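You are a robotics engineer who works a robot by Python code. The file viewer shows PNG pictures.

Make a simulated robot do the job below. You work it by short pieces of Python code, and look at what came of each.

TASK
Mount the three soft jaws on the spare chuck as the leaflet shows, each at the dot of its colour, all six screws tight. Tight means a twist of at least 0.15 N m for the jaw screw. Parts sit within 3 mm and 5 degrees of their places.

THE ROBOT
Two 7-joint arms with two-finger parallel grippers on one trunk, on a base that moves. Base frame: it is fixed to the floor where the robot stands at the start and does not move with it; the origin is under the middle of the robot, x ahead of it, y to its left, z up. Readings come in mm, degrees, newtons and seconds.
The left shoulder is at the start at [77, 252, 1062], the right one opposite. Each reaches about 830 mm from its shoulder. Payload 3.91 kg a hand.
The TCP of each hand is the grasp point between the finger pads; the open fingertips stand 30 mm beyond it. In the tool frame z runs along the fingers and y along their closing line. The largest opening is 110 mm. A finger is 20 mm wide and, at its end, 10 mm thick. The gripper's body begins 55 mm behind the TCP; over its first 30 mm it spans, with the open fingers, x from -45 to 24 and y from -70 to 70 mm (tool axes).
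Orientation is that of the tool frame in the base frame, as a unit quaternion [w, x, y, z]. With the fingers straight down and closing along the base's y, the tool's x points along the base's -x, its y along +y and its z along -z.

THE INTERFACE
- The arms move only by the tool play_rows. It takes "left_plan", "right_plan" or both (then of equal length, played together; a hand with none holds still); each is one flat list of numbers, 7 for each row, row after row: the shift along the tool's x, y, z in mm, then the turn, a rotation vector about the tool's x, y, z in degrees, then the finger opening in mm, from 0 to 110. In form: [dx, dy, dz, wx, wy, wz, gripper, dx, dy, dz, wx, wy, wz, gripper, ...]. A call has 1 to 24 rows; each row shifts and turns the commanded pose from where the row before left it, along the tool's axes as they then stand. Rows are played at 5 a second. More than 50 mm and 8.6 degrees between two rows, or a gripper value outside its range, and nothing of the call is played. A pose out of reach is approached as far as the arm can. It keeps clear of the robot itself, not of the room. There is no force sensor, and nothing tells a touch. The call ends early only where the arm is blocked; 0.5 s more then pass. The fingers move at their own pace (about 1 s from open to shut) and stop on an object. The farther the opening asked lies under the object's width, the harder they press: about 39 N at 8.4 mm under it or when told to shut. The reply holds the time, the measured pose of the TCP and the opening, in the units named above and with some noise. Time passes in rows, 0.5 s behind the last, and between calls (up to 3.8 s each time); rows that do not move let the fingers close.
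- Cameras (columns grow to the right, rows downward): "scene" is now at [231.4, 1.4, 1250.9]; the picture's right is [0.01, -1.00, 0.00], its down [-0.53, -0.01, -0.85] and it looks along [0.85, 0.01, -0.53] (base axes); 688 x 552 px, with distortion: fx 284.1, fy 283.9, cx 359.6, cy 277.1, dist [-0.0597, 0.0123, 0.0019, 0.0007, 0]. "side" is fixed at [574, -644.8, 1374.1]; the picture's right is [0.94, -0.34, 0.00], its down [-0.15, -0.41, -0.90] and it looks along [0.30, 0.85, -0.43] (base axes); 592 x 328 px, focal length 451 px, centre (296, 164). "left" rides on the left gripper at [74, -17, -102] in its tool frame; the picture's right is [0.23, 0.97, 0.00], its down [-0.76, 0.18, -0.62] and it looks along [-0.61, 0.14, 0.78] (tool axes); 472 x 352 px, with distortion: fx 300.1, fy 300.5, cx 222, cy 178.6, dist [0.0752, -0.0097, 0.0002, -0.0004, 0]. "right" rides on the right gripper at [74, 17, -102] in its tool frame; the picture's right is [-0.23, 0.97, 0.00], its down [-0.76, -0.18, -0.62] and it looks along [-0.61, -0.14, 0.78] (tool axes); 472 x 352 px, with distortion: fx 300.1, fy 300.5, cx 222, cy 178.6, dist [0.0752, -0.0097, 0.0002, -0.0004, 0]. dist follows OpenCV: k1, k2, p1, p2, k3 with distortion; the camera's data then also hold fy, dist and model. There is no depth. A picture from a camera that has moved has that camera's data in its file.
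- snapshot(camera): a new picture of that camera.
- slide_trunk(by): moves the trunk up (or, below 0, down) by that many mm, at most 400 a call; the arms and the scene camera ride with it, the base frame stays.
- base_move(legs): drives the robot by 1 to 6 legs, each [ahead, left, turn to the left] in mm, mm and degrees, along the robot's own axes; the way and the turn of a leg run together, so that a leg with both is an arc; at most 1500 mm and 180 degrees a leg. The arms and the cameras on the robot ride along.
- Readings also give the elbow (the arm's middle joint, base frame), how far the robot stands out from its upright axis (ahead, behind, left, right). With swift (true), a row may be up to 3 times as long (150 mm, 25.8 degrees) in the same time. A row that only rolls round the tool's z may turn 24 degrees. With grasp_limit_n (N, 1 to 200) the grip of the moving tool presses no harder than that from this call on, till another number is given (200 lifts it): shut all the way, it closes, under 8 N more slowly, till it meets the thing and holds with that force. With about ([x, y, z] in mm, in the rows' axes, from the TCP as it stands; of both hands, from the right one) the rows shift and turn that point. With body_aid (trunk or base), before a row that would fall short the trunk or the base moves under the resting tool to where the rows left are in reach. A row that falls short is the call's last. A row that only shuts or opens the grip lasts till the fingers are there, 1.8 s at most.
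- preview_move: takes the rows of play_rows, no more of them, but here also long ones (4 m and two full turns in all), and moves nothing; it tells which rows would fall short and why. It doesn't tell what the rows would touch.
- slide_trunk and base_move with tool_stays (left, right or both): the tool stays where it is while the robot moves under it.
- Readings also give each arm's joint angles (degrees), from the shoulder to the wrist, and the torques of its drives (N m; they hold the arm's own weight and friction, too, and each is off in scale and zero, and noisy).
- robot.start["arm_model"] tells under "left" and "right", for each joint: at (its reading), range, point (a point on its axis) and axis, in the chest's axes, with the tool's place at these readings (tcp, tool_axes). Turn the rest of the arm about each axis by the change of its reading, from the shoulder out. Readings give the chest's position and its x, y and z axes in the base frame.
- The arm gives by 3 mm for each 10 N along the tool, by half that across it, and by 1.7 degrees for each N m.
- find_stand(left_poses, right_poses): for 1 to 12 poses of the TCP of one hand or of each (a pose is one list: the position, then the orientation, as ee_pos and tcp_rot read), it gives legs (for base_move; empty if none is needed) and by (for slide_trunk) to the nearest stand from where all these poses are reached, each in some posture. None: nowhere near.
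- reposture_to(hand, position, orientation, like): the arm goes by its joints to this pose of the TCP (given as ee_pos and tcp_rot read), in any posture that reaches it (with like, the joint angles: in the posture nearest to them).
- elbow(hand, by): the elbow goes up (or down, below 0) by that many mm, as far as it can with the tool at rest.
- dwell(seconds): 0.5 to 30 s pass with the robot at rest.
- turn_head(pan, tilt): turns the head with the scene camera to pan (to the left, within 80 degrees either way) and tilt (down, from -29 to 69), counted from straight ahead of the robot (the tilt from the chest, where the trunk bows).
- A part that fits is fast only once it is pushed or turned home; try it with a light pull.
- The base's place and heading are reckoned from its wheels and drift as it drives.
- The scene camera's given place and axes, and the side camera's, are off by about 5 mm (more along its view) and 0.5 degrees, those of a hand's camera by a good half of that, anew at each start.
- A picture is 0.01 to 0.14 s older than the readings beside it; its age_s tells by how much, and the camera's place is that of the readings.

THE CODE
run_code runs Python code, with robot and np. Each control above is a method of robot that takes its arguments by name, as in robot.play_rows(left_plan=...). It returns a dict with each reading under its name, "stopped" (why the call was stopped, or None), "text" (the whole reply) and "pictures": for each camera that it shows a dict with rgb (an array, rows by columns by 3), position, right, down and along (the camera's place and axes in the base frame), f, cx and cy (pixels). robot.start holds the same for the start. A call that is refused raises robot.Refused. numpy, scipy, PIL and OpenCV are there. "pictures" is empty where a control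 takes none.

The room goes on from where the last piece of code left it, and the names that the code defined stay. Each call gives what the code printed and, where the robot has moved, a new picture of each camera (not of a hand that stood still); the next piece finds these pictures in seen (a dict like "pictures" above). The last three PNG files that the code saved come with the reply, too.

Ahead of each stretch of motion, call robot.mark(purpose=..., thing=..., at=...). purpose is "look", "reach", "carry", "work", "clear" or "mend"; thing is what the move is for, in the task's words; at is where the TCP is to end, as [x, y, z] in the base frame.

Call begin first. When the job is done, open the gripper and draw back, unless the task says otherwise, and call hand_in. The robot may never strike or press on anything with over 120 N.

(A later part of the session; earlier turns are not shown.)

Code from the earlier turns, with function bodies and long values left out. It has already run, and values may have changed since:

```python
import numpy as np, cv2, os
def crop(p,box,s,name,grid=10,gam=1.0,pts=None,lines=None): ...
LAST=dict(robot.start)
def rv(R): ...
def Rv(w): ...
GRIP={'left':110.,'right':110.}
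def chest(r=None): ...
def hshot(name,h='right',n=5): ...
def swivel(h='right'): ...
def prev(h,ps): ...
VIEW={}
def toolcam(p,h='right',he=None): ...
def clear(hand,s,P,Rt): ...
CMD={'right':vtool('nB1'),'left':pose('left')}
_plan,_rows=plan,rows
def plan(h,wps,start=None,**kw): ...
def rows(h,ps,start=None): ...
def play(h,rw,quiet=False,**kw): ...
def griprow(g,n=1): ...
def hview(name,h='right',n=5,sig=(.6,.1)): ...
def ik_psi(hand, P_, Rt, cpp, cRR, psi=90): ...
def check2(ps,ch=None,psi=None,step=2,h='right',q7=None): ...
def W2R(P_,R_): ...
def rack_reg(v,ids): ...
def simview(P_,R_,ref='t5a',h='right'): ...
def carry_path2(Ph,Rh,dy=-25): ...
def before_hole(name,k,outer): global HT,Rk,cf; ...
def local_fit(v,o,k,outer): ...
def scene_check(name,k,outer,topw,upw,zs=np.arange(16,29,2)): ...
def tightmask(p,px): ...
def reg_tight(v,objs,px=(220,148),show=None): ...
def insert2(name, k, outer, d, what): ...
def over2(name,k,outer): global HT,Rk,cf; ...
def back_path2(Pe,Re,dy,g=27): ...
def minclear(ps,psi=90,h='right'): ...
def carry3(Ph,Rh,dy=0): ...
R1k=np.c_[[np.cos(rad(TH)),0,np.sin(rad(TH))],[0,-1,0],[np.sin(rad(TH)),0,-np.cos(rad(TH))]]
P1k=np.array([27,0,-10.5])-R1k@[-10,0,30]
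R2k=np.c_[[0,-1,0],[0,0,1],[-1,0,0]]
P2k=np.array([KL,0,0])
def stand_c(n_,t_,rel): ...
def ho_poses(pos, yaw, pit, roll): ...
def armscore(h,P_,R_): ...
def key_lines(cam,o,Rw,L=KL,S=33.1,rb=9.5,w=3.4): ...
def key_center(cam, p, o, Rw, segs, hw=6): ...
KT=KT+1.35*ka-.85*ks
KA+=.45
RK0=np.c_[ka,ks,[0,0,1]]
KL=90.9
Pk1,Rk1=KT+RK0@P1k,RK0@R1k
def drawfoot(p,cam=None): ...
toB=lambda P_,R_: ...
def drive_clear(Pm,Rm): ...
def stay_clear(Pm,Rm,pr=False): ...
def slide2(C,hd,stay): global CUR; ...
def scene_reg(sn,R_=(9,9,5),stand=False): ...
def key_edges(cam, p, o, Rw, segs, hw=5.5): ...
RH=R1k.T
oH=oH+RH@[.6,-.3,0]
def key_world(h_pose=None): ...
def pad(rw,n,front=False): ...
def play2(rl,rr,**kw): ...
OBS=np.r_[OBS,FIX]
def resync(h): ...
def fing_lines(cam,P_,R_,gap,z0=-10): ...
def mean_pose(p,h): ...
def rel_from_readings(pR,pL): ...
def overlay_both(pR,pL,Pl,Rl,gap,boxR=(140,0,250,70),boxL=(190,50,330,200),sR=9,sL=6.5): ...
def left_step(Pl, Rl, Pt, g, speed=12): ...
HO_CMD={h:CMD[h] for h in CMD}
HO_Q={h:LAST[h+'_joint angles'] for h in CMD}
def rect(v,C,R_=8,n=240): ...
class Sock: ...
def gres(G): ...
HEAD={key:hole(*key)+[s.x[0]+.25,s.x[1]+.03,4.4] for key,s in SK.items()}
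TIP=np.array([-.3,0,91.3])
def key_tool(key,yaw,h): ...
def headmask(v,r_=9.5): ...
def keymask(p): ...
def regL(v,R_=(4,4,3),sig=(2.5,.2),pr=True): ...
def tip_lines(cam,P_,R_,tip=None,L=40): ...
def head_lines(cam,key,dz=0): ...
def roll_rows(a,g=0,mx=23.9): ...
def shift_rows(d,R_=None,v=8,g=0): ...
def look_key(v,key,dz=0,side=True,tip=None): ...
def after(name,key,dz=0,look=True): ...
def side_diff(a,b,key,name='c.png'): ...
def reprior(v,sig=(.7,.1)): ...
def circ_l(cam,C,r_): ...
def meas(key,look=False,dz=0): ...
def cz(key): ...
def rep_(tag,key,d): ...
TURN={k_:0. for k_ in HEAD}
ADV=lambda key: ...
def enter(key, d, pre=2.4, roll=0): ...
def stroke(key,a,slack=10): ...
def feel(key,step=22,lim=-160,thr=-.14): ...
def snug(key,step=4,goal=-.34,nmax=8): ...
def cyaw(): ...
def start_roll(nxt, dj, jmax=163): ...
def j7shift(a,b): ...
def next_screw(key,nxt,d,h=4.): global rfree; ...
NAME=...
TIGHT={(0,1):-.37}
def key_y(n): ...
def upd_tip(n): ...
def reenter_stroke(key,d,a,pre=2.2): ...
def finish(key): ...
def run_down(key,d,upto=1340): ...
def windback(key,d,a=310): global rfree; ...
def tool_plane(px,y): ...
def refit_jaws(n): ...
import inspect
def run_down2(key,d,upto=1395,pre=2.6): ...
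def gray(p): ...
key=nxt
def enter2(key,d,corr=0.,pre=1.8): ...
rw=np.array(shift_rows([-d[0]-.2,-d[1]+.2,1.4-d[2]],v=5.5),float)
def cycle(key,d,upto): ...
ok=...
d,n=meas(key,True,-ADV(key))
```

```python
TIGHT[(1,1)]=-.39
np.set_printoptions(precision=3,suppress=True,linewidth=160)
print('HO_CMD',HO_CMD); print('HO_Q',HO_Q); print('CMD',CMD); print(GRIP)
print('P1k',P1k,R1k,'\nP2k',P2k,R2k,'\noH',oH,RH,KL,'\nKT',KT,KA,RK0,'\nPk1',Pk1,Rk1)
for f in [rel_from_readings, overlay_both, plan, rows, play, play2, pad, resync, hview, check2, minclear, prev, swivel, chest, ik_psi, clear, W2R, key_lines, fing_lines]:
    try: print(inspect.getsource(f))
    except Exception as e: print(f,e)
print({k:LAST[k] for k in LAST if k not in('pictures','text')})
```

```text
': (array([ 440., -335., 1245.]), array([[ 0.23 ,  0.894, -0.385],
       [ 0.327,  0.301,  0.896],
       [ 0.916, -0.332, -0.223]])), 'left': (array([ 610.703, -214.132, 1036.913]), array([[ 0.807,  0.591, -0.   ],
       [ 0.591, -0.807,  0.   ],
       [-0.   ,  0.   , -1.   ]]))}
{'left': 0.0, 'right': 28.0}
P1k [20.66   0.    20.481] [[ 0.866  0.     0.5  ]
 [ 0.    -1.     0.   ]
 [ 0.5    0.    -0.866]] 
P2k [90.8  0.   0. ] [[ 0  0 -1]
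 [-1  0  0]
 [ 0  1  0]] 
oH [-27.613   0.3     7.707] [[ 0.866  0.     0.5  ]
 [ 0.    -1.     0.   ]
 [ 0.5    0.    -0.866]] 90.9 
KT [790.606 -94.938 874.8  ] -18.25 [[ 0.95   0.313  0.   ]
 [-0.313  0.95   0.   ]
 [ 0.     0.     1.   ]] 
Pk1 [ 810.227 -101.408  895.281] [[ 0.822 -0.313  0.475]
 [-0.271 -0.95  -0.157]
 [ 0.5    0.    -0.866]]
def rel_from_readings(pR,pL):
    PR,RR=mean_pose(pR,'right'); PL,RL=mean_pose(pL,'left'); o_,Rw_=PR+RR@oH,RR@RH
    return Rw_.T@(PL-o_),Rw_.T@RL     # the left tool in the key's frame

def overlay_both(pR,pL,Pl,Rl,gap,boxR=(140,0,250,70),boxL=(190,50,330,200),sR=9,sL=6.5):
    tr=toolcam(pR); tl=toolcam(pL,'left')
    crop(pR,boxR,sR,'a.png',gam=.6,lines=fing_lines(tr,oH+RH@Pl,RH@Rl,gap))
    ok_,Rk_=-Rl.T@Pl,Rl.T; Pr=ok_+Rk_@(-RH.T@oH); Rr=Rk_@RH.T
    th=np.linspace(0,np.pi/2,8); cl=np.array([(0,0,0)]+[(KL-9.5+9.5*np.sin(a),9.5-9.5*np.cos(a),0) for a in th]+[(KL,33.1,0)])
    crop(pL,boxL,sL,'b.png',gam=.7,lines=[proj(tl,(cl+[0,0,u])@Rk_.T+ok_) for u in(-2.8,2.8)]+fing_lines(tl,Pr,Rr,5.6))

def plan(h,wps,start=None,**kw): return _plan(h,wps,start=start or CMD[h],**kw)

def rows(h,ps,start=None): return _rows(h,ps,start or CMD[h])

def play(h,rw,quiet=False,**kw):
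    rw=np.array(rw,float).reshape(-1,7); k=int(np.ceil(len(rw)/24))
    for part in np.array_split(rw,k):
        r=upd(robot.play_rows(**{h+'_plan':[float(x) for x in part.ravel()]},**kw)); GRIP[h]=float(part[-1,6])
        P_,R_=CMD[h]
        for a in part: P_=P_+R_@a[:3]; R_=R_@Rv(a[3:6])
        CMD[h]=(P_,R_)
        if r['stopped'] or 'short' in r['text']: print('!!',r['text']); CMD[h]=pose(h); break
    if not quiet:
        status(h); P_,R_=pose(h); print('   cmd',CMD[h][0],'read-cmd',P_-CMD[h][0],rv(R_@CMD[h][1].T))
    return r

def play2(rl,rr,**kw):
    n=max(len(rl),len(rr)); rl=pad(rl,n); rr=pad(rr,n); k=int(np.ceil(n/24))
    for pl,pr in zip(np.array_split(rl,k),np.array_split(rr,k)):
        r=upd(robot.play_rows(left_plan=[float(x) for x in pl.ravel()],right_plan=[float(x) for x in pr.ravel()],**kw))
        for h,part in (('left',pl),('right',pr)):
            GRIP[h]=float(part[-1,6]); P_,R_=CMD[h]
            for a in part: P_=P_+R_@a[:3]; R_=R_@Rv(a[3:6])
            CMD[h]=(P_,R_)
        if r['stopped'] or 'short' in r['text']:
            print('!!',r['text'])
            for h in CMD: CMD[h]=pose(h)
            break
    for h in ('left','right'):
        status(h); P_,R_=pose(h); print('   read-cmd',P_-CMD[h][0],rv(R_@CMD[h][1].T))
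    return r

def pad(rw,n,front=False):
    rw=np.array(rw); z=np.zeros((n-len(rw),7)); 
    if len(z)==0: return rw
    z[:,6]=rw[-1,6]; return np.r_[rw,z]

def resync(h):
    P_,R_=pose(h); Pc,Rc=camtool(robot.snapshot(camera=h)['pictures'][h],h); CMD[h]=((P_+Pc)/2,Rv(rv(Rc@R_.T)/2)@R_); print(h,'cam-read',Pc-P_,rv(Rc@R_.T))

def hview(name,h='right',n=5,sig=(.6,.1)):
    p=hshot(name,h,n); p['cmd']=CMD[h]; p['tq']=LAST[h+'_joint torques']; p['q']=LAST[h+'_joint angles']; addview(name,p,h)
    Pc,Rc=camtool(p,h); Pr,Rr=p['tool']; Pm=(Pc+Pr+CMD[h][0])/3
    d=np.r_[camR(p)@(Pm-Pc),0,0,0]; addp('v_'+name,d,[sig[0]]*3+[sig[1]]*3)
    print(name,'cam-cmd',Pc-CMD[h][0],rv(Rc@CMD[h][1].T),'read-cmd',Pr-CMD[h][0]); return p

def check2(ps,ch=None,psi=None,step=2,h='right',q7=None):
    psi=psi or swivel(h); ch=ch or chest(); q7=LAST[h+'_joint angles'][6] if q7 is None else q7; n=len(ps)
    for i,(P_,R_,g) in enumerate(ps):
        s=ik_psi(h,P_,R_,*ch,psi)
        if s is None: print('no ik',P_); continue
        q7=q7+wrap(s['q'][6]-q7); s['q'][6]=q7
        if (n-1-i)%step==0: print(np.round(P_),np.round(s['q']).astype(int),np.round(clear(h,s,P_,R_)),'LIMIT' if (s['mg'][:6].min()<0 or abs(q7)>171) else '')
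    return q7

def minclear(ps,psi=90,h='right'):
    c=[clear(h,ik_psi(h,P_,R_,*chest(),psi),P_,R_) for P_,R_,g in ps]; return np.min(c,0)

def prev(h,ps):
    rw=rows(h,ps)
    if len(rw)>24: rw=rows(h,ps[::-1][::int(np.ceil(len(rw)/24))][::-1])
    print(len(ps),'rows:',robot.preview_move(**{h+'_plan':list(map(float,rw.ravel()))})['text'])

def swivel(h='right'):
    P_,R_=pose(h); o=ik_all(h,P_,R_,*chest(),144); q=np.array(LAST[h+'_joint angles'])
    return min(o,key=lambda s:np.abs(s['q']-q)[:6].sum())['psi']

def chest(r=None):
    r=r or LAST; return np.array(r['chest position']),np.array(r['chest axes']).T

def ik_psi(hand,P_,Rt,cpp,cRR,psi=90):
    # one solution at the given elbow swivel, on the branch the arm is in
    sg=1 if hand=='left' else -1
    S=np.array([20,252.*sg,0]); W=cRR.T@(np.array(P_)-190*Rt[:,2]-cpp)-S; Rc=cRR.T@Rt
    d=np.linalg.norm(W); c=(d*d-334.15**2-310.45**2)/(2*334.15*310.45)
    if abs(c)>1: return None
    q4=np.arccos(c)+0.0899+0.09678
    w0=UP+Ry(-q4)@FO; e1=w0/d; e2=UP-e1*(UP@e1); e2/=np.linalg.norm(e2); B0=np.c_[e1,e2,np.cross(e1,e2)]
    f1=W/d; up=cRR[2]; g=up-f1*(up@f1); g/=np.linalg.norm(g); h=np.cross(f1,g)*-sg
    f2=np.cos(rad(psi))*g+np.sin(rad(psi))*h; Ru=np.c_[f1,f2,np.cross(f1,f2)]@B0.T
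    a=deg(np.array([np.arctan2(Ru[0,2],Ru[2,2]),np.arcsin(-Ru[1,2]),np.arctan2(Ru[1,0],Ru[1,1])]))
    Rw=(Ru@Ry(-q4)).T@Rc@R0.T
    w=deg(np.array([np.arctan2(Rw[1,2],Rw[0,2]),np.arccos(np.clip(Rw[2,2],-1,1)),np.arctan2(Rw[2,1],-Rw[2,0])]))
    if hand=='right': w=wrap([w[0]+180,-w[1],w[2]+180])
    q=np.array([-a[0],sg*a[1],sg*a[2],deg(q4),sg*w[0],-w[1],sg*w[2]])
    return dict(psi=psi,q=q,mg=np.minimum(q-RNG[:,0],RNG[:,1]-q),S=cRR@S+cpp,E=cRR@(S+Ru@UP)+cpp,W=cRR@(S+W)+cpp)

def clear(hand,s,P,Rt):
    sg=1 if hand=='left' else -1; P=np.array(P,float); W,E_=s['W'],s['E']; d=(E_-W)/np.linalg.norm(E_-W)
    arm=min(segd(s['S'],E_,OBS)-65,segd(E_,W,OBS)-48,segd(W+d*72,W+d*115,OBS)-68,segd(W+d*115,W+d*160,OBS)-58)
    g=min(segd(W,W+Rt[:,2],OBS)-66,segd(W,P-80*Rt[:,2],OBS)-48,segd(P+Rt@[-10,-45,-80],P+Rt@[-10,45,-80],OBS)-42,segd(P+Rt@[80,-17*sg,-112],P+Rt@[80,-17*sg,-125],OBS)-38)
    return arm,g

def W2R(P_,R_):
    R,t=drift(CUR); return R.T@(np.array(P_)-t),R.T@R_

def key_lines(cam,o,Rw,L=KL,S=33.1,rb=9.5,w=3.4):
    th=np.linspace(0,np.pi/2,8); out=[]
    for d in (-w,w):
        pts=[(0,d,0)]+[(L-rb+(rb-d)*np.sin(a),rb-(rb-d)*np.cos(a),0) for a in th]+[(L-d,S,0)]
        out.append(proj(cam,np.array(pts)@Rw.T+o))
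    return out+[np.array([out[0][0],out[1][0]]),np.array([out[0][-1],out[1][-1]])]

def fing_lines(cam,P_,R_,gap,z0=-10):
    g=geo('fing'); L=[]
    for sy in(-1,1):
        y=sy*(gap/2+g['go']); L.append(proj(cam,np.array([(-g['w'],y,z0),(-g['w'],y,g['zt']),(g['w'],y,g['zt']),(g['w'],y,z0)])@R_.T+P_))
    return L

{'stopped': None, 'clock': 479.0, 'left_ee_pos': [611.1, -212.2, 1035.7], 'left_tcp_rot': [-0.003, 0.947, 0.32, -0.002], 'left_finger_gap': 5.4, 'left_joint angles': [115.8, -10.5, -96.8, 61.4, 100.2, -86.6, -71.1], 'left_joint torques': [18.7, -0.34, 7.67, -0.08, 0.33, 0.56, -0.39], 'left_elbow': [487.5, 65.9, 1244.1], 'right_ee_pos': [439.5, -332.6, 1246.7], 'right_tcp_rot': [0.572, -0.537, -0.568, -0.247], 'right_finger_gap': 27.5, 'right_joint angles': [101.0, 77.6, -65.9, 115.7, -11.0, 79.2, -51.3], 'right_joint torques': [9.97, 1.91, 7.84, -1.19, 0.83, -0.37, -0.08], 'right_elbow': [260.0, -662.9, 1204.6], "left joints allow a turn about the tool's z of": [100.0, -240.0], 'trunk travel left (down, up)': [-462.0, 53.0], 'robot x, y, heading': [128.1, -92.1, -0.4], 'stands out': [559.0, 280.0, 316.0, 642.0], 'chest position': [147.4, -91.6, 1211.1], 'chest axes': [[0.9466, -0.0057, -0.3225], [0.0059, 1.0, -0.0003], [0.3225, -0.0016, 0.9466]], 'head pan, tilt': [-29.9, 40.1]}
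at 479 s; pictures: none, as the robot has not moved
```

```python
print('HO_CMD',HO_CMD); print('HO_Q',HO_Q)
print(type(OBS),np.shape(OBS) if not isinstance(OBS,dict) else OBS.keys())
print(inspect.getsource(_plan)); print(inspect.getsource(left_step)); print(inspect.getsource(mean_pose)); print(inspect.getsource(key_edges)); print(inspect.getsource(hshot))
print([k for k in VIEW if not k.startswith('u')][-30:])
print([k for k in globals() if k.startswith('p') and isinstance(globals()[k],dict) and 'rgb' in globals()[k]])
```

```text
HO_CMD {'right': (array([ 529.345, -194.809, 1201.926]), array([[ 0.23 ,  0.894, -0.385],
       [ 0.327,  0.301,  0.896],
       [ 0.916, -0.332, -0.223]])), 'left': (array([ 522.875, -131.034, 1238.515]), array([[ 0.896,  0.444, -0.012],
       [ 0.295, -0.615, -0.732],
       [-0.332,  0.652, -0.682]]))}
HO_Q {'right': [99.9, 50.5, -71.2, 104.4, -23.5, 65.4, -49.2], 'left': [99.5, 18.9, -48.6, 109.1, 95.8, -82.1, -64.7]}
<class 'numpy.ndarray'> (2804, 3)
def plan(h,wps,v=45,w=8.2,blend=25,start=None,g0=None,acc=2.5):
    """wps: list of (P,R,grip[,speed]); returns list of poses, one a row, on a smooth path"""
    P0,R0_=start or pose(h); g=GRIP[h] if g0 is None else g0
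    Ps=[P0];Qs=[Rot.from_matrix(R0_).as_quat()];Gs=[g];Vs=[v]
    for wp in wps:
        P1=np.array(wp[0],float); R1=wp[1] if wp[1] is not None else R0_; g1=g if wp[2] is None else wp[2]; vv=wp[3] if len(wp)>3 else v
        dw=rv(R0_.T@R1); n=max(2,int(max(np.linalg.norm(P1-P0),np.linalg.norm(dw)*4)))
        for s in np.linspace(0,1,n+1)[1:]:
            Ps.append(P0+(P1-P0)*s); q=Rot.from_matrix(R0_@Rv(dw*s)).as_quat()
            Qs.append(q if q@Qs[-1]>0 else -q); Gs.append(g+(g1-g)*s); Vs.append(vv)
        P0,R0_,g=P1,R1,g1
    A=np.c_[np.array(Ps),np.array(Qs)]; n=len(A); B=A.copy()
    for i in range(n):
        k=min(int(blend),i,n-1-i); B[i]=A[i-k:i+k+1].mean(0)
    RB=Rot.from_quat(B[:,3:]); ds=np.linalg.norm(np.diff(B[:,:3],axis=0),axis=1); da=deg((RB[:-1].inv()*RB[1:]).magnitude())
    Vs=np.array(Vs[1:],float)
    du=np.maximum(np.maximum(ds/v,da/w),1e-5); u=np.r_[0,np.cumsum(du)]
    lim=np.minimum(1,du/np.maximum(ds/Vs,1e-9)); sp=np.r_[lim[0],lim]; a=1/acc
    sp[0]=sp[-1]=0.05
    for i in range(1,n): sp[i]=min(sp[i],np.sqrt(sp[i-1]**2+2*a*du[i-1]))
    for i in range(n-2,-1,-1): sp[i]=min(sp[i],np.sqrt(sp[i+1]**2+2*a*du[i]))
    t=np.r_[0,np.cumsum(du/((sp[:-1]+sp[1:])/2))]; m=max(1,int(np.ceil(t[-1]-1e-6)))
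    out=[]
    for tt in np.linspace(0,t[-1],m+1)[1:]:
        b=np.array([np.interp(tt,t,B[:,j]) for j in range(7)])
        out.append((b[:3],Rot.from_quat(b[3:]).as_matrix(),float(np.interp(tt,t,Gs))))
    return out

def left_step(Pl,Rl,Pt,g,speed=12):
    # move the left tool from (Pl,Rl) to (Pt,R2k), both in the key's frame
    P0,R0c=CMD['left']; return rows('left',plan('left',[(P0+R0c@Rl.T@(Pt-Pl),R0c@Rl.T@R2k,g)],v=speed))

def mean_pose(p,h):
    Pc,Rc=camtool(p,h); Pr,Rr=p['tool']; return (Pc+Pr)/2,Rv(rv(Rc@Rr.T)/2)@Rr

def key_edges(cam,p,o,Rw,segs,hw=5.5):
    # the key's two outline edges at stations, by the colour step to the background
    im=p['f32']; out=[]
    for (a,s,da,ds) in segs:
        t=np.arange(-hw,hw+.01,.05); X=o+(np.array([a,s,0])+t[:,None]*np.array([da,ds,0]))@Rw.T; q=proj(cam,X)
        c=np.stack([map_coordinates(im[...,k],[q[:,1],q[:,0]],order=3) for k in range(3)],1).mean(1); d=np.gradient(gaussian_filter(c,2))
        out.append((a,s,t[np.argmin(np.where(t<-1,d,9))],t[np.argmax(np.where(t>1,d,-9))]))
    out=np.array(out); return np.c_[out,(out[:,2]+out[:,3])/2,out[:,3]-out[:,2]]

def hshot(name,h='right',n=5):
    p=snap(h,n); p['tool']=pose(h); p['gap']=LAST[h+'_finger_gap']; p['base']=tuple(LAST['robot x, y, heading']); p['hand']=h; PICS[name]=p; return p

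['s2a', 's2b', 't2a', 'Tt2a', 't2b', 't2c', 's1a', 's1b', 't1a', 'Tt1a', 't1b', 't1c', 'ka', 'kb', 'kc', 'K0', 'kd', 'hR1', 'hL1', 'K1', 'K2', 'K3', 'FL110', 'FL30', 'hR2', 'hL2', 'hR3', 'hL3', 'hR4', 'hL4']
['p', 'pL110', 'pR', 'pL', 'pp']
at 479 s; pictures: none, as the robot has not moved
```

```python
print([(k,VIEW[k]['gap']) for k in ['kb','kc','kd','hR1','hR2','hR3','hR4','hL3','hL4']])
P0,R0c=CMD['left']; R1=R0c@Rv([0,0,-12]); PL,RL=HO_CMD['left']; PR,RR=HO_CMD['right']
psL=[(P0,R1,0)]+plan('left',[(P0+[0,0,9],R1,None,9),(P0+[0,0,40],R1,None,25),(PL,RL,None,40)],start=(P0,R1),blend=8)
print(len(psL),'swivel',swivel('left'),swivel('right')); 
for psi in (swivel('left'),): check2(psL,h='left',psi=psi,step=1,q7=-59)
prev('left',psL)
Ppre=PR-45*RR[:,2]
psR=plan('right',[(Ppre,RR,28,32)]); print(len(psR)); check2(psR,h='right')
print('rot',rv(R1.T@RL))
# distance between the hands along the combined rows
def caps(P_,R_,sg,key=False):
    c=[(P_+R_@[0,0,25],P_+R_@[0,0,-55],28),(P_+R_@[-10,-45,-80],P_+R_@[-10,45,-80],42),(P_+R_@[0,0,-80],P_+R_@[0,0,-190],48),(P_+R_@[0,0,-190],P_+R_@[0,0,-191],66),(P_+R_@[80,-17*sg,-112],P_+R_@[80,-17*sg,-125],30)]
    if key: c.append((P_,P_+R_@[0,0,91],4))
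    return c
def capd(A,B):
    t=np.linspace(0,1,12)[:,None]; best=1e9
    for a0,a1,ra in A:
        for b0,b1,rb in B:
            best=min(best,np.min(np.linalg.norm((a0+(a1-a0)*t)[:,None]-(b0+(b1-b0)*t)[None],axis=2))-ra-rb)
    return best
lag=len(psL)-len(psR)+2
seqR=[(*CMD['right'],28)]*lag+psR; seqL=psL+[psL[-1]]*(len(seqR)-len(psL))
print([round(capd(caps(l[0],l[1],1,True),caps(r[0],r[1],-1))) for l,r in zip(seqL,seqR)])
```

```text
[('kb', 5.8), ('kc', 5.4), ('kd', 5.4), ('hR1', 5.4), ('hR2', 5.4), ('hR3', 5.4), ('hR4', 27.5), ('hL3', 5.4), ('hL4', 5.4)]
12 swivel 80.0 100.0
[ 611. -214. 1037.] [116 -10 -96  62 100 -87 -60] [146. 133.] 
[ 611. -214. 1044.] [116 -10 -96  62 100 -87 -60] [149. 134.] 
[ 611. -214. 1057.] [118 -10 -95  62 101 -88 -60] [156. 138.] 
[ 609. -212. 1080.] [120  -9 -94  63 102 -89 -60] [165. 143.] 
[ 598. -202. 1100.] [122  -3 -93  73 104 -84 -59] [166. 135.] 
[ 585. -190. 1124.] [124   4 -91  82 106 -78 -59] [174. 130.] 
[ 572. -178. 1148.] [126  10 -91  90 109 -72 -61] [187. 130.] 
[ 559. -165. 1172.] [128  16 -90  96 112 -66 -64] [201. 133.] 
[ 546. -153. 1196.] [130  22 -90 102 116 -59 -68] [215. 139.] 
[ 534. -141. 1218.] [132  27 -90 106 120 -53 -73] [230. 148.] 
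[ 526. -134. 1233.] [134  30 -91 108 124 -50 -77] [240. 154.] 
[ 523. -131. 1239.] [134  31 -91 109 126 -48 -79] [244. 156.] 
12 rows: every row is in reach
7
[ 446. -329. 1243.] [104  77 -70 115 -11  79 -52] [148. 230.] 
[ 483. -295. 1232.] [103  68 -71 111 -14  75 -52] [122. 198.] 
[ 524. -257. 1219.] [103  59 -73 104 -18  73 -53] [107. 164.] 
[ 547. -235. 1212.] [104  54 -74  99 -19  72 -53] [103. 144.] 
rot [-37.247 -29.183  20.882]
[101, 101, 101, 107, 123, 128, 132, 129, 109, 76, 49, 21, 7, 4]
at 479 s; pictures: scene, side
```

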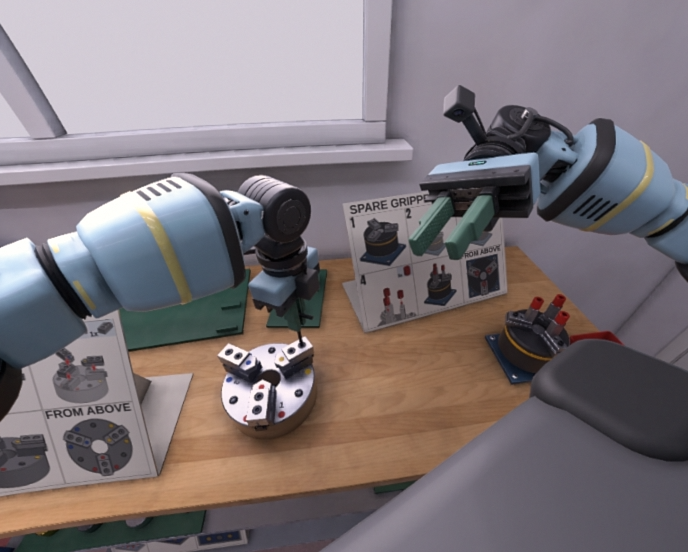

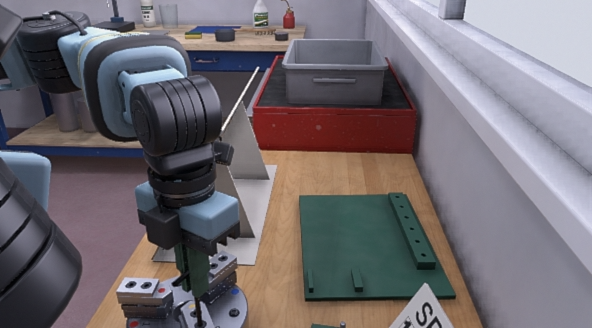

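```python
robot.mark(purpose='carry',thing='hex key to the right hand',at=[float(x) for x in PL])
rl=rows('left',psL); rl=np.array(rl,float); rl[0,:5]=0
rr=np.array(rows('right',seqR),float)
print(rl[:3],rr[[0,-3]])
r=play2(rl,rr)
print(swivel('left'),swivel('right'))
pR=hview('gR1','right'); pL=hview('gL1','left')
Pl,Rl=rel_from_readings(pR,pL); print(Pl,rv(R2k.T@Rl)); print('expected',P2k+RH.T@np.array([0,0,45.]))
```

```text
[[  0.      0.      0.      0.      0.    -12.      0.   ]
 [ -0.      0.     -7.134  -0.     -0.     -0.      0.   ]
 [ -0.     -0.    -13.173   0.      0.      0.      0.   ]] [[ 0.     0.     0.     0.     0.     0.    28.   ]
 [ 5.119 25.879 10.589 -0.     0.     0.    28.   ]]
t=482.3 left P=[ 522.1 -131.6 1237.3] z=[-0.009 -0.731 -0.682] x=[ 0.893  0.301 -0.334] gap=5.3 q=[116.3, 28.2, -69.8, 109.3, 109.2, -63.0, -68.5] tq=[15.93, -0.35, 8.33, -1.86, 0.07, 0.83, 0.01] elbow=[468.7, 293.2, 1254.7] chest=[147.0, -92.0, 1211.0] stopped=None
   read-cmd [-0.775 -0.566 -1.215] [0.054 0.116 0.362]
t=482.3 right P=[ 546.8 -234.2 1211.9] z=[-0.384  0.896 -0.222] x=[0.231 0.326 0.916] gap=27.5 q=[100.0, 52.7, -69.4, 99.0, -21.7, 73.2, -50.6] tq=[15.89, 0.93, 8.74, -0.12, 0.74, -0.4, -0.08] elbow=[387.9, -595.2, 1180.7] chest=[147.0, -92.0, 1211.0] stopped=None
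   read-cmd [ 0.143  0.911 -0.077] [ 0.037  0.056 -0.087]
100.0 102.5
gR1 cam-cmd [-0.009 -0.058  0.572] [ 0.092  0.131 -0.028] read-cmd [ 0.143  0.911 -0.077]
gL1 cam-cmd [-2.389 -0.252 -0.07 ] [-0.018  0.029  0.446] read-cmd [-0.775 -0.566 -1.215]
[112.772   0.532 -37.552] [-0.098  0.009 -0.026]
expected [113.3     0.    -38.971]
at 482 s; pictures: scene, right, left, side
```

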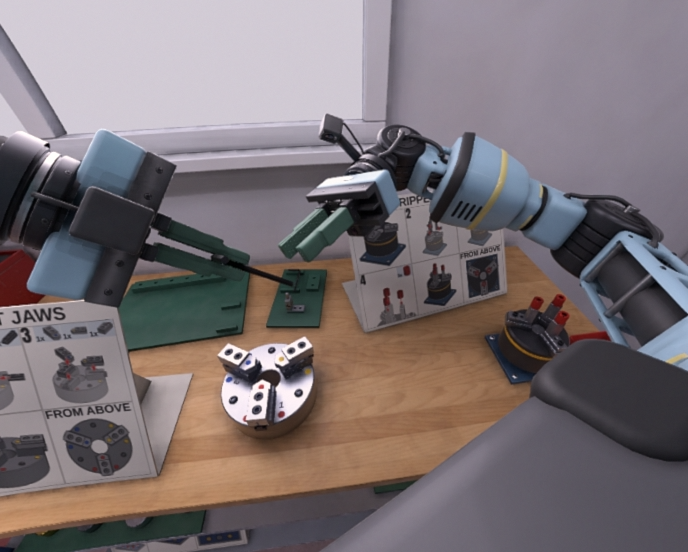

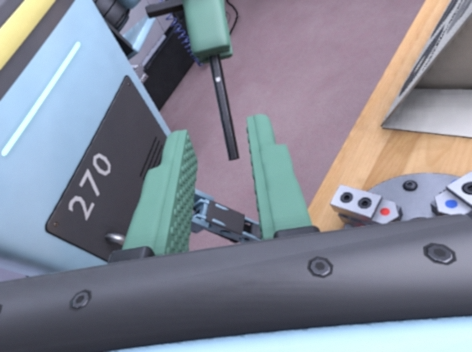

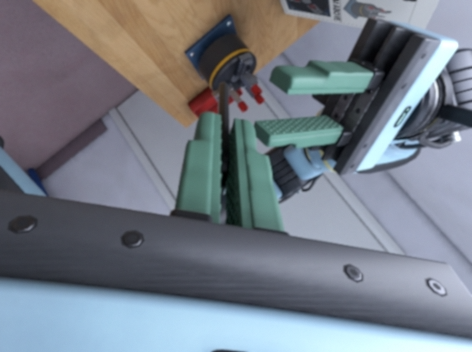

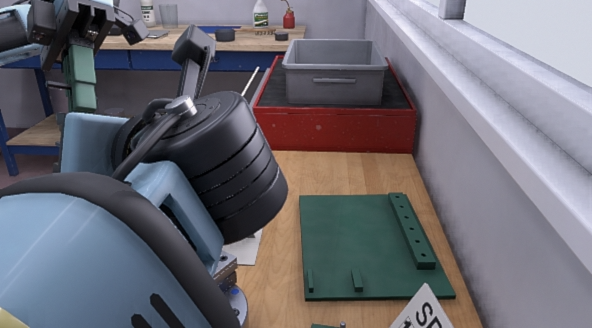

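```python
def key_in_right(pR,pL):
    PRm,RRm=mean_pose(pR,'right'); PLm,RLm=mean_pose(pL,'left')
    o=PLm+RLm@TIP; Rk=RLm@R2k.T
    return RRm.T@(o-PRm),RRm.T@Rk
o_,Rk_=key_in_right(pR,pL); print(o_,rv(RH.T@Rk_),'target',oH+[0,0,45])
tr=toolcam(pR)
crop(pR,(190,30,290,175),6,'a.png',gam=.7,lines=key_lines(tr,o_,Rk_,w=3.3))
print(key_edges(tr,pR,o_,Rk_,[(a,0,0,1) for a in (6,15,25,35,45,55)]))
print(key_edges(tr,VIEW['hR4'],*key_in_right(VIEW['hR4'],VIEW['hL4']),[(a,0,0,1) for a in (6,15,25,35,45,55)]), key_in_right(VIEW['hR4'],VIEW['hL4'])[0])
print(key_in_right(VIEW['hR3'],VIEW['hL3'])[0])
```

```text
[-27.495  -0.518  50.45 ] [0.026 0.098 0.009] target [-27.613   0.3    52.707]
[[ 6.     0.    -5.35   1.05  -2.15   6.4  ]
 [15.     0.    -5.35   1.05  -2.15   6.4  ]
 [25.     0.    -5.35   1.05  -2.15   6.4  ]
 [35.     0.    -5.35   1.05  -2.15   6.4  ]
 [45.     0.    -5.35   1.05  -2.15   6.4  ]
 [55.     0.    -5.3    1.05  -2.125  6.35 ]]
[[ 6.     0.    -3.5    2.95  -0.275  6.45 ]
 [15.     0.    -3.45   2.95  -0.25   6.4  ]
 [25.     0.    -3.45   2.95  -0.25   6.4  ]
 [35.     0.    -3.6    2.9   -0.35   6.5  ]
 [45.     0.    -3.65   2.8   -0.425  6.45 ]
 [55.     0.    -3.7    2.75  -0.475  6.45 ]] [-27.591  -0.262   6.994]
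[-27.759  -0.124   7.153]
at 482 s; pictures: a.png
```

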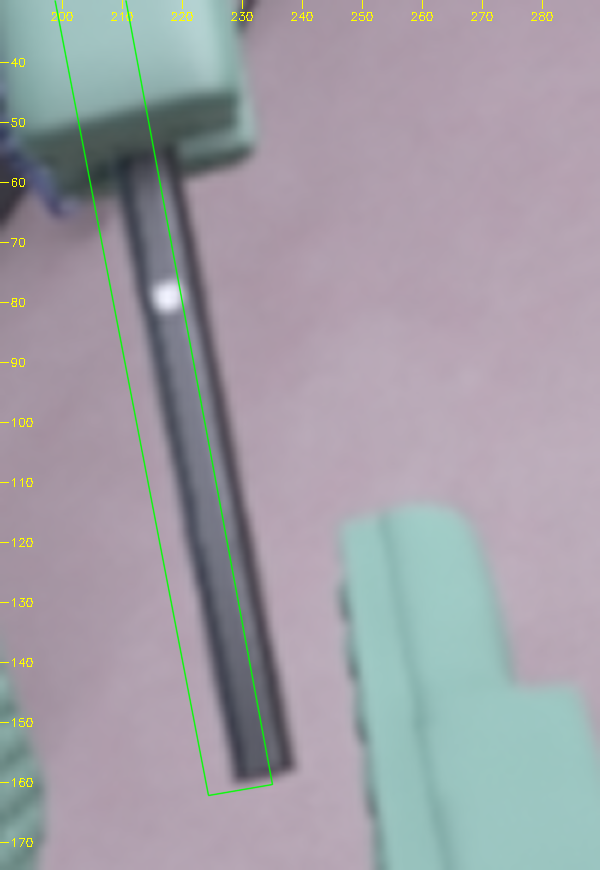

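```python
def ov_left(pL,o_,Rk_,gap,box=(240,50,400,170),name='b.png',s=6):
    # right fingers as the left camera should see them, given the key frame (o_,Rk_) in the right tool
    tl=toolcam(pL,'left'); Rl_=R2k.T; Rr=Rl_@Rk_.T; Pr=TIP-Rr@o_
    return crop(pL,box,s,name,gam=.7,lines=fing_lines(tl,Pr,Rr,gap))
o2=o_+[0,2.15,0]+RH[:,0]*1.0
ov_left(pL,o2,Rk_,27.5,name='a.png')
o4,R4=key_in_right(VIEW['hR4'],VIEW['hL4']); ov_left(VIEW['hL4'],o4,R4,27.5,box=(200,50,360,170),name='b.png')
crop(VIEW['hR4'],(190,30,290,175),6,'c.png',gam=.7,lines=key_lines(toolcam(VIEW['hR4']),o4,R4,w=3.3)); print(o2)
```

```text
[-26.629   1.632  50.95 ]
at 482 s; pictures: a.png, b.png, c.png
```

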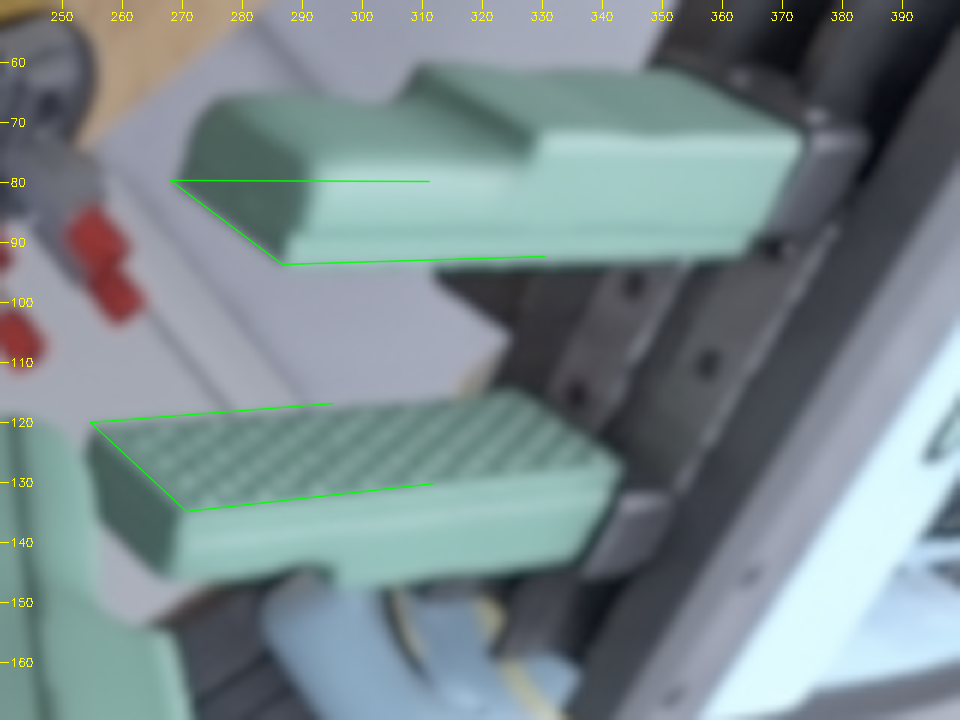

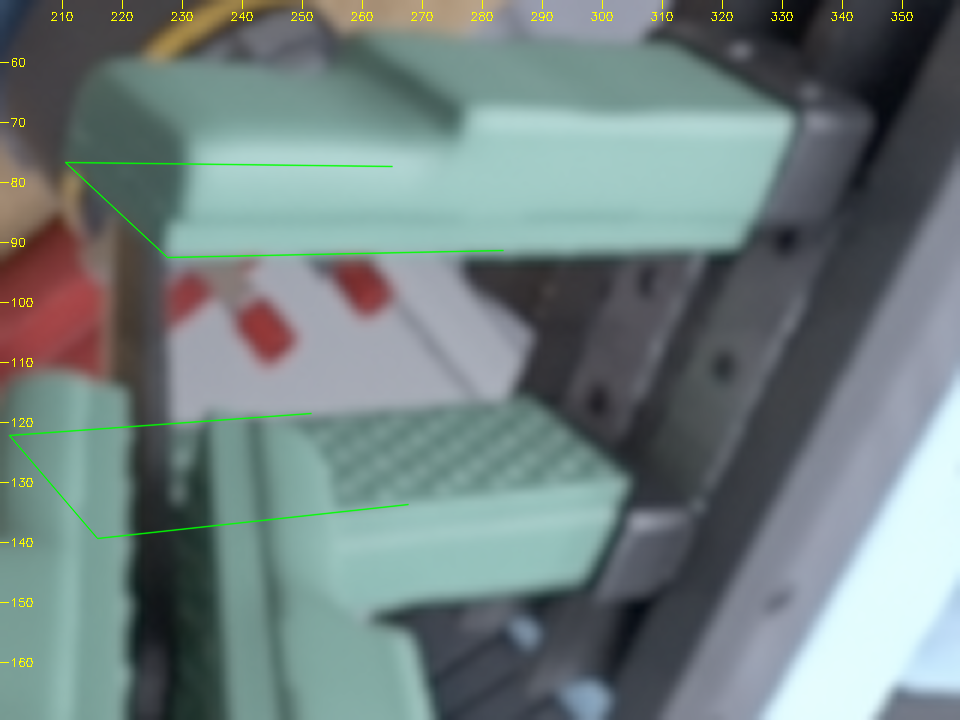

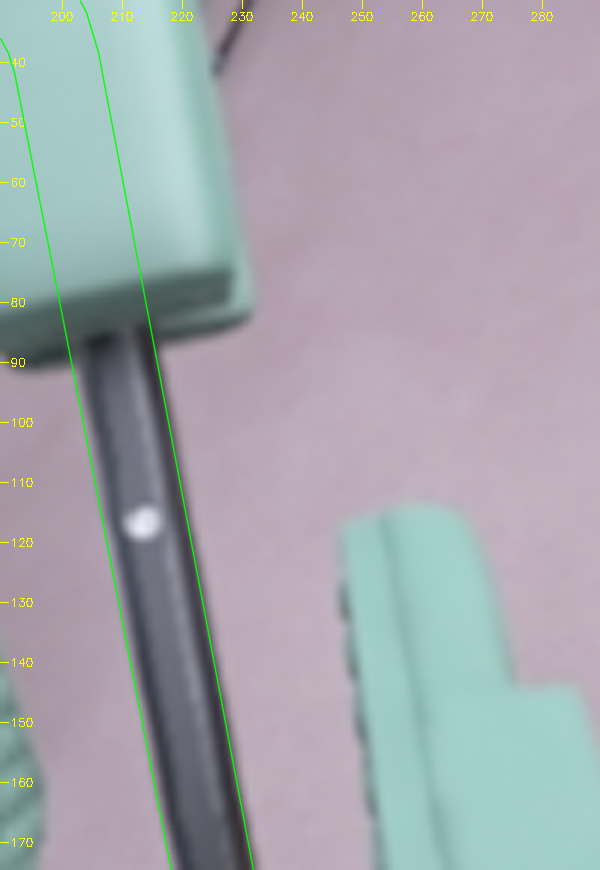

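```python
P0,R0c=CMD['right']; Pt=P0+R0c@(o2-np.array([-27.6,.15,7.2]))
robot.mark(purpose='reach',thing='hex key',at=[float(x) for x in Pt])
ps=plan('right',[(P0+(Pt-P0)*.5,R0c,24,14),(Pt,R0c,17,14)],blend=3)
play('right',rows('right',ps))
pR=hview('gR2','right'); pL=hview('gL2','left'); o_,Rk_=key_in_right(pR,pL); print(o_,rv(RH.T@Rk_))
tr=toolcam(pR); e=key_edges(tr,pR,o_,Rk_,[(a,0,0,1) for a in (6,15,25,35,45,55)]); print(e); print('key y',o_[1]-np.median(e[:,4]))
crop(pR,(180,60,280,220),5,'a.png',gam=.7,lines=key_lines(tr,o_,Rk_,w=3.3))
ov_left(pL,o_+[0,-np.median(e[:,4]),0],Rk_,LAST['right_finger_gap'],box=(200,50,360,170),name='b.png')
```

```text
t=483.8 right P=[ 530.  -194.  1203.5] z=[-0.385  0.896 -0.223] x=[0.232 0.328 0.916] gap=16.8 q=[100.3, 50.3, -71.6, 104.0, -23.2, 65.8, -49.5] tq=[16.68, 0.3, 8.76, -0.23, 0.73, -0.41, -0.02] elbow=[393.6, -581.1, 1179.7] chest=[146.8, -90.6, 1210.8] stopped=None
   cmd [ 531.374 -195.165 1202.603] read-cmd [-1.374  1.165  0.897] [-0.028  0.118 -0.022]
gR2 cam-cmd [ 0.364 -0.173  0.588] [ 0.02   0.227 -0.058] read-cmd [-1.374  1.165  0.897]
gL2 cam-cmd [-2.29  -0.342 -0.2  ] [0.001 0.034 0.447] read-cmd [-0.675 -0.666 -1.315]
[-28.848  -1.184   6.463] [-0.041  0.046  0.079]
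[[ 6.     0.    -4.9    1.55  -1.675  6.45 ]
 [15.     0.    -4.85   1.6   -1.625  6.45 ]
 [25.     0.    -4.85   1.65  -1.6    6.5  ]
 [35.     0.    -4.8    1.6   -1.6    6.4  ]
 [45.     0.    -4.75   1.7   -1.525  6.45 ]
 [55.     0.    -4.7    1.7   -1.5    6.4  ]]
key y 0.4160524918642716
at 484 s; pictures: scene, right, side, a.png, b.png
```

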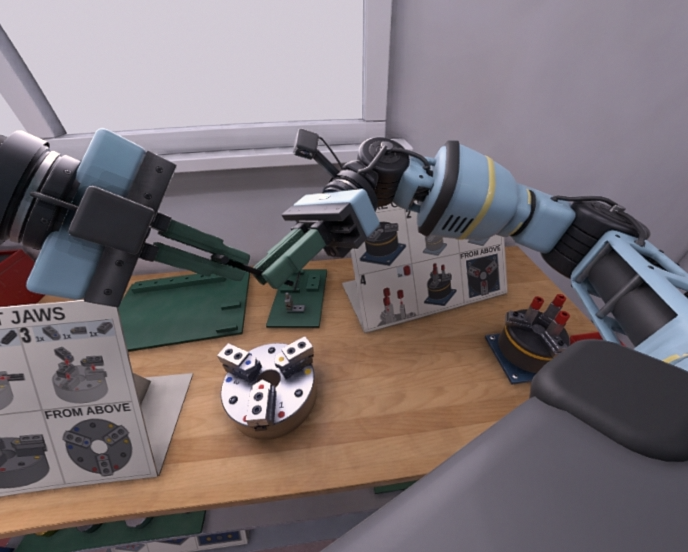

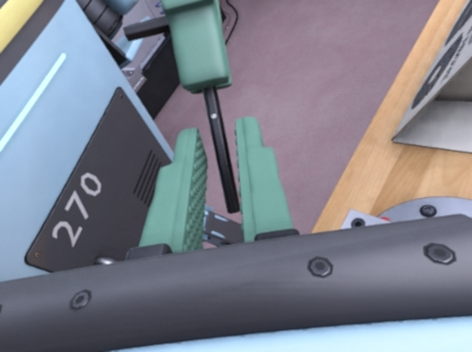

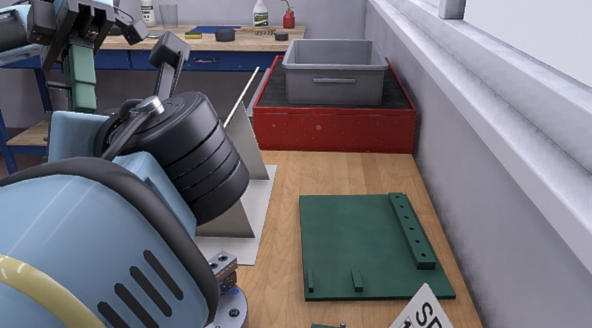

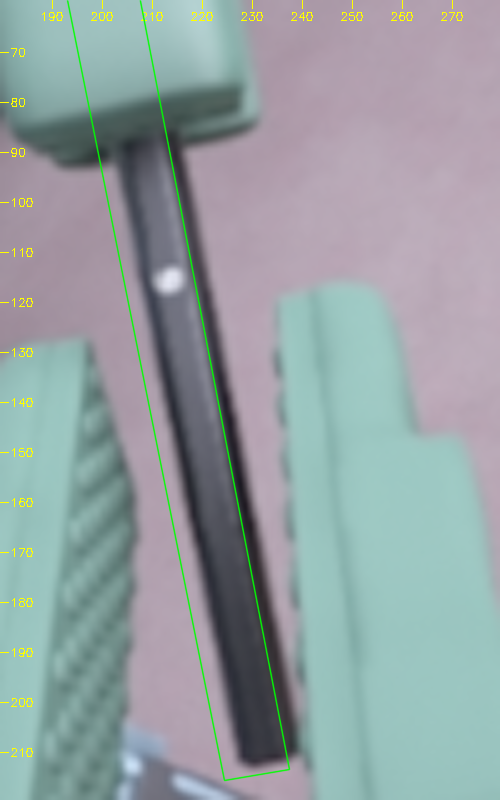

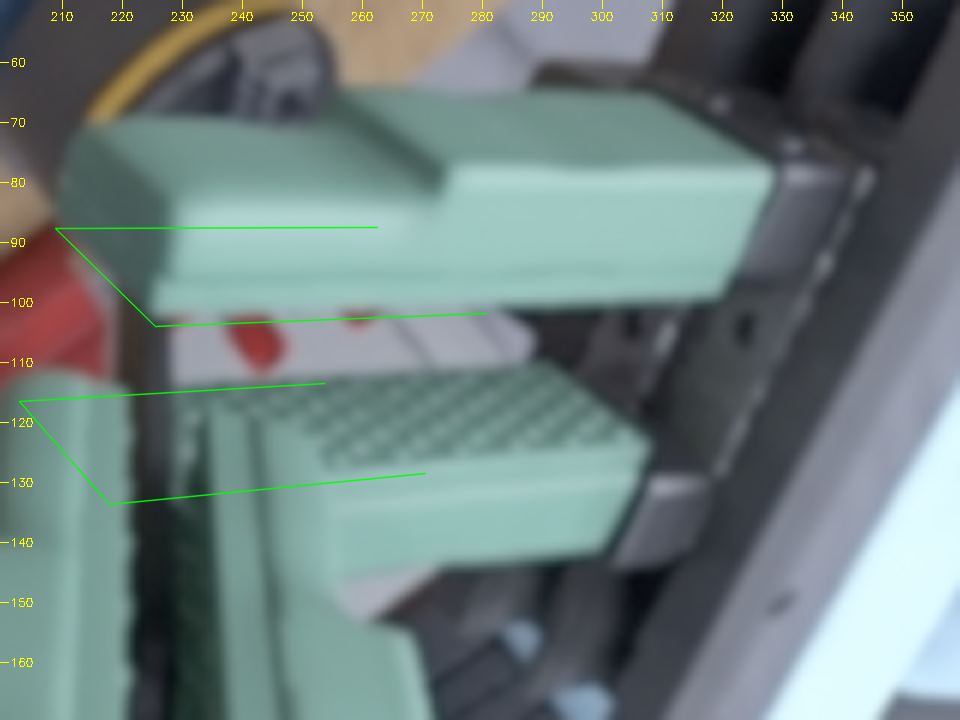

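```python
robot.mark(purpose='reach',thing='hex key',at=[float(x) for x in CMD['right'][0]])
play('right',griprow(0,1)); 
print(LAST['right_finger_gap'],LAST['left_finger_gap'])
pR=hview('gR3','right'); tr=toolcam(pR); e=key_edges(tr,pR,oH,RH,[(a,0,0,1) for a in (45,50,55)]); print(e)
crop(pR,(180,60,280,220),5,'a.png',gam=.7,lines=key_lines(tr,oH,RH,w=3.3))
```

```text
t=484.4 right P=[ 530.1 -193.9 1203.5] z=[-0.388  0.895 -0.221] x=[0.23  0.326 0.917] gap=5.5 q=[100.3, 50.2, -71.6, 103.9, -23.1, 65.9, -49.6] tq=[15.57, 0.36, 8.86, -0.3, 0.8, -0.36, 0.01] elbow=[396.1, -581.7, 1178.5] chest=[146.8, -90.5, 1210.8] stopped=None
   cmd [ 531.374 -195.165 1202.603] read-cmd [-1.274  1.265  0.897] [0.137 0.061 0.198]
5.5 5.3
gR3 cam-cmd [ 0.412 -0.102  0.727] [0.088 0.119 0.045] read-cmd [-1.274  1.265  0.897]
[[45.     0.    -3.1    3.35   0.125  6.45 ]
 [50.     0.    -3.1    3.4    0.15   6.5  ]
 [55.     0.    -3.1    3.35   0.125  6.45 ]]
at 484 s; pictures: scene, right, side, a.png
```

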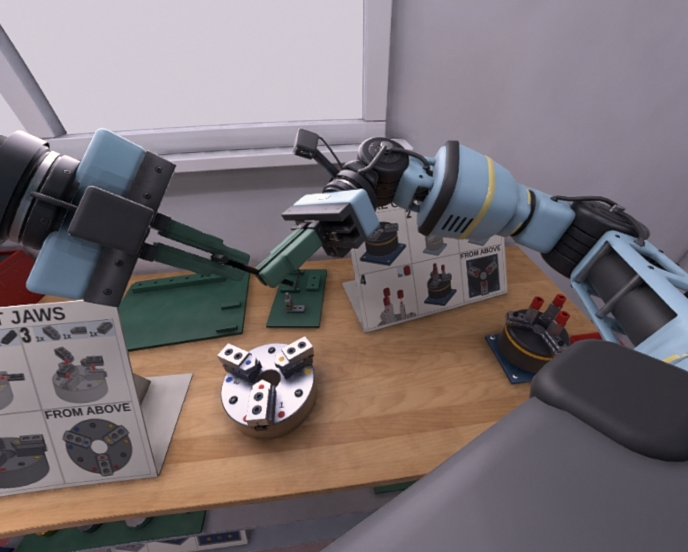

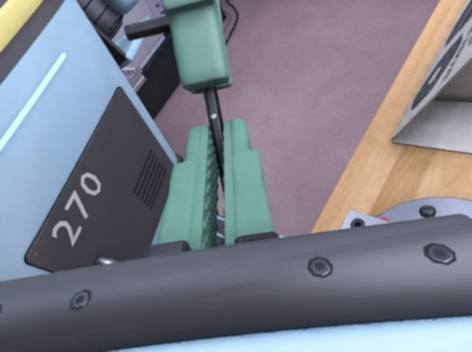

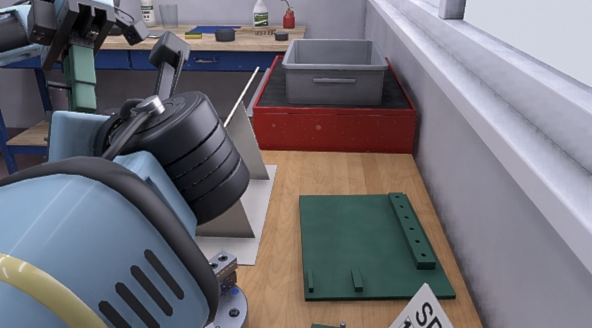

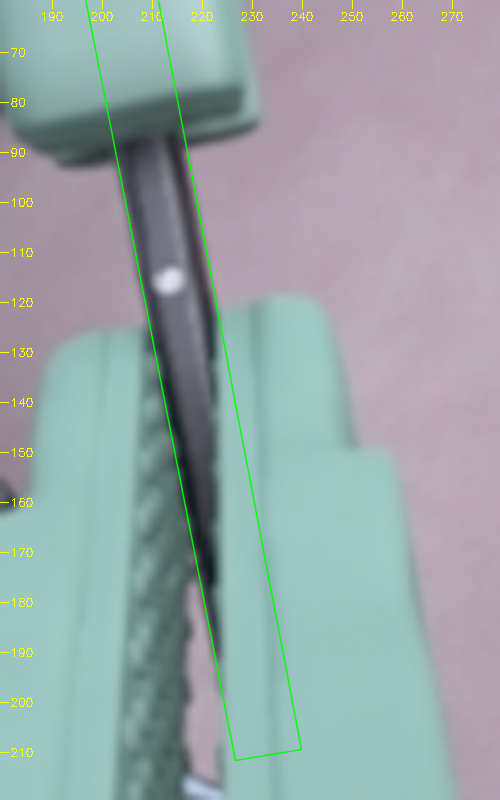

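```python
PL0,RL0=CMD['left']; PR0,RR0=CMD['right']
Ph,Rh=W2R(Pk1,Rk1); print(Ph)
PLe=PL0-150*RL0[:,2]+[-60,40,-60]
psL=[(PL0,RL0,26)]+plan('left',[(PL0-50*RL0[:,2],RL0,26,22),(PLe,RL0,40,40)],g0=26,blend=10)
print(PLe,len(psL)); check2(psL,h='left',step=2)
ch_low=(chest()[0]+[0,0,-130],chest()[1])
print('left low'); check2([(PLe+[0,0,-130],RL0,40)],h='left',ch=ch_low)
PRe=Ph+[-12,4,45+130]
psR=plan('right',[(PRe,Rh,0,32)],w=7.5); print(len(psR),np.linalg.norm(rv(RR0.T@Rh)))
for psi in (85,105,125):
    print('psi',psi); check2(psR,h='right',psi=psi,step=3)
prev('right',psR)
lag=4
seqR=[(PR0,RR0,0)]*lag+psR; seqL=psL+[psL[-1]]*(len(seqR)-len(psL))
def capsK(P_,R_): 
    o=P_+R_@oH; Rk=R_@RH
    return [(o+Rk@[40,0,0],o+Rk@[KL,0,0],4),(o+Rk@[KL,0,0],o+Rk@[KL,33,0],4)]
print([round(capd(caps(l[0],l[1],1),caps(r[0],r[1],-1)+capsK(r[0],r[1]))) for l,r in zip(seqL,seqR)])
for psi in (70,90,110):
    print('low',psi); check2([(PRe+[0,0,-130],Rh,0),(Ph,Rh,0)],h='right',psi=psi,step=1,ch=ch_low)
```

```text
[ 811.504 -105.208  895.281]
[ 464.698   18.72  1280.744] 9
[ 523. -131. 1239.] [116  28 -70 109 110 -63 -69] [225. 156.] 
[ 523. -110. 1258.] [119  31 -69 109 114 -65 -71] [244. 170.] 
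[ 512.  -72. 1274.] [121  37 -69 111 119 -66 -73] [272. 191.] 
[ 480.  -10. 1279.] [125  50 -70 119 128 -66 -77] [315. 224.] 
[ 465.   19. 1281.] [128  56 -71 122 132 -67 -80] [337. 243.] 
left low
[ 465.   19. 1151.] [128  56 -71 122 132 -67 -80] [260. 167.] 
19 124.77463640742205
psi 85
[ 535. -194. 1201.] [121  52 -99 104  -8  61 -63] [158. 156.] 
[ 577. -179. 1180.] [121  52 -98 106 -21  46 -44] [159. 165.] 
[ 625. -162. 1156.] [121  48 -97 107 -52  36  -5] [164. 163.] 
[ 673. -145. 1132.] [120  39 -95 104 -87  41  38] [176. 164.] 
[ 722. -129. 1109.] [ 118   27  -93   93 -105   58   63] [205. 110.] 
[ 770. -112. 1085.] [ 115   10  -93   72 -111   74   73] [144.  59.] 
[ 800. -101. 1070.] [ 114   -3  -93   49 -113   81   72] [103.  59.] 
psi 105
[ 535. -194. 1201.] [ 97  50 -67 104 -27  66 -46] [ 78. 156.] 
[ 577. -179. 1180.] [ 97  50 -67 106 -44  55 -26] [ 79. 165.] 
[ 625. -162. 1156.] [ 98  46 -68 107 -72  50   6] [ 86. 163.] 
[ 673. -145. 1132.] [100  37 -70 104 -98  58  37] [108. 164.] 
[ 722. -129. 1109.] [ 102   25  -72   93 -115   72   57] [156. 110.] 
[ 770. -112. 1085.] [ 104    9  -74   72 -126   84   67] [144.  59.] 
[ 800. -101. 1070.] [ 106   -4  -75   49 -130   88   68] [103.  59.] 
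psi 125
[ 535. -194. 1201.] [ 79  41 -41 104 -44  75 -32] [ 25. 156.] 
[ 577. -179. 1180.] [ 79  40 -41 106 -61  68 -14] [ 26. 165.] 
[ 625. -162. 1156.] [ 81  37 -44 107 -85  66  10] [ 42. 163.] 
[ 673. -145. 1132.] [  85   29  -48  104 -108   73   33] [ 80. 164.] 
[ 722. -129. 1109.] [  89   18  -53   93 -127   85   49] [143. 110.] 
[ 770. -112. 1085.] [  94    5  -57   72 -141   93   59] [144.  59.] 
[ 800. -101. 1070.] [  98   -7  -58   49 -149   93   61] [103.  59.] 
19 rows: every row is in reach
[-31, -31, -28, -9, 14, 44, 81, 114, 138, 157, 175, 168, 163, 161, 162, 166, 160, 149, 144, 144, 150, 158, 162]
low 70
[ 800. -101.  940.] [ 119   -4 -107   49 -100   74   74] [45. 27.] 
[ 812. -105.  895.] [ 115   -6 -109   44 -101   70   73] [65. 47.] 
low 90
[ 800. -101.  940.] [ 112   -3  -89   49 -117   82   71] [45. 27.] 
[ 812. -105.  895.] [ 108   -5  -91   44 -119   77   70] [65. 47.] 
low 110
[ 800. -101.  940.] [ 104   -5  -71   49 -135   89   66] [45. 27.] 
[ 812. -105.  895.] [ 101   -6  -73   44 -136   84   65] [65. 47.]
at 484 s; pictures: scene, side
```

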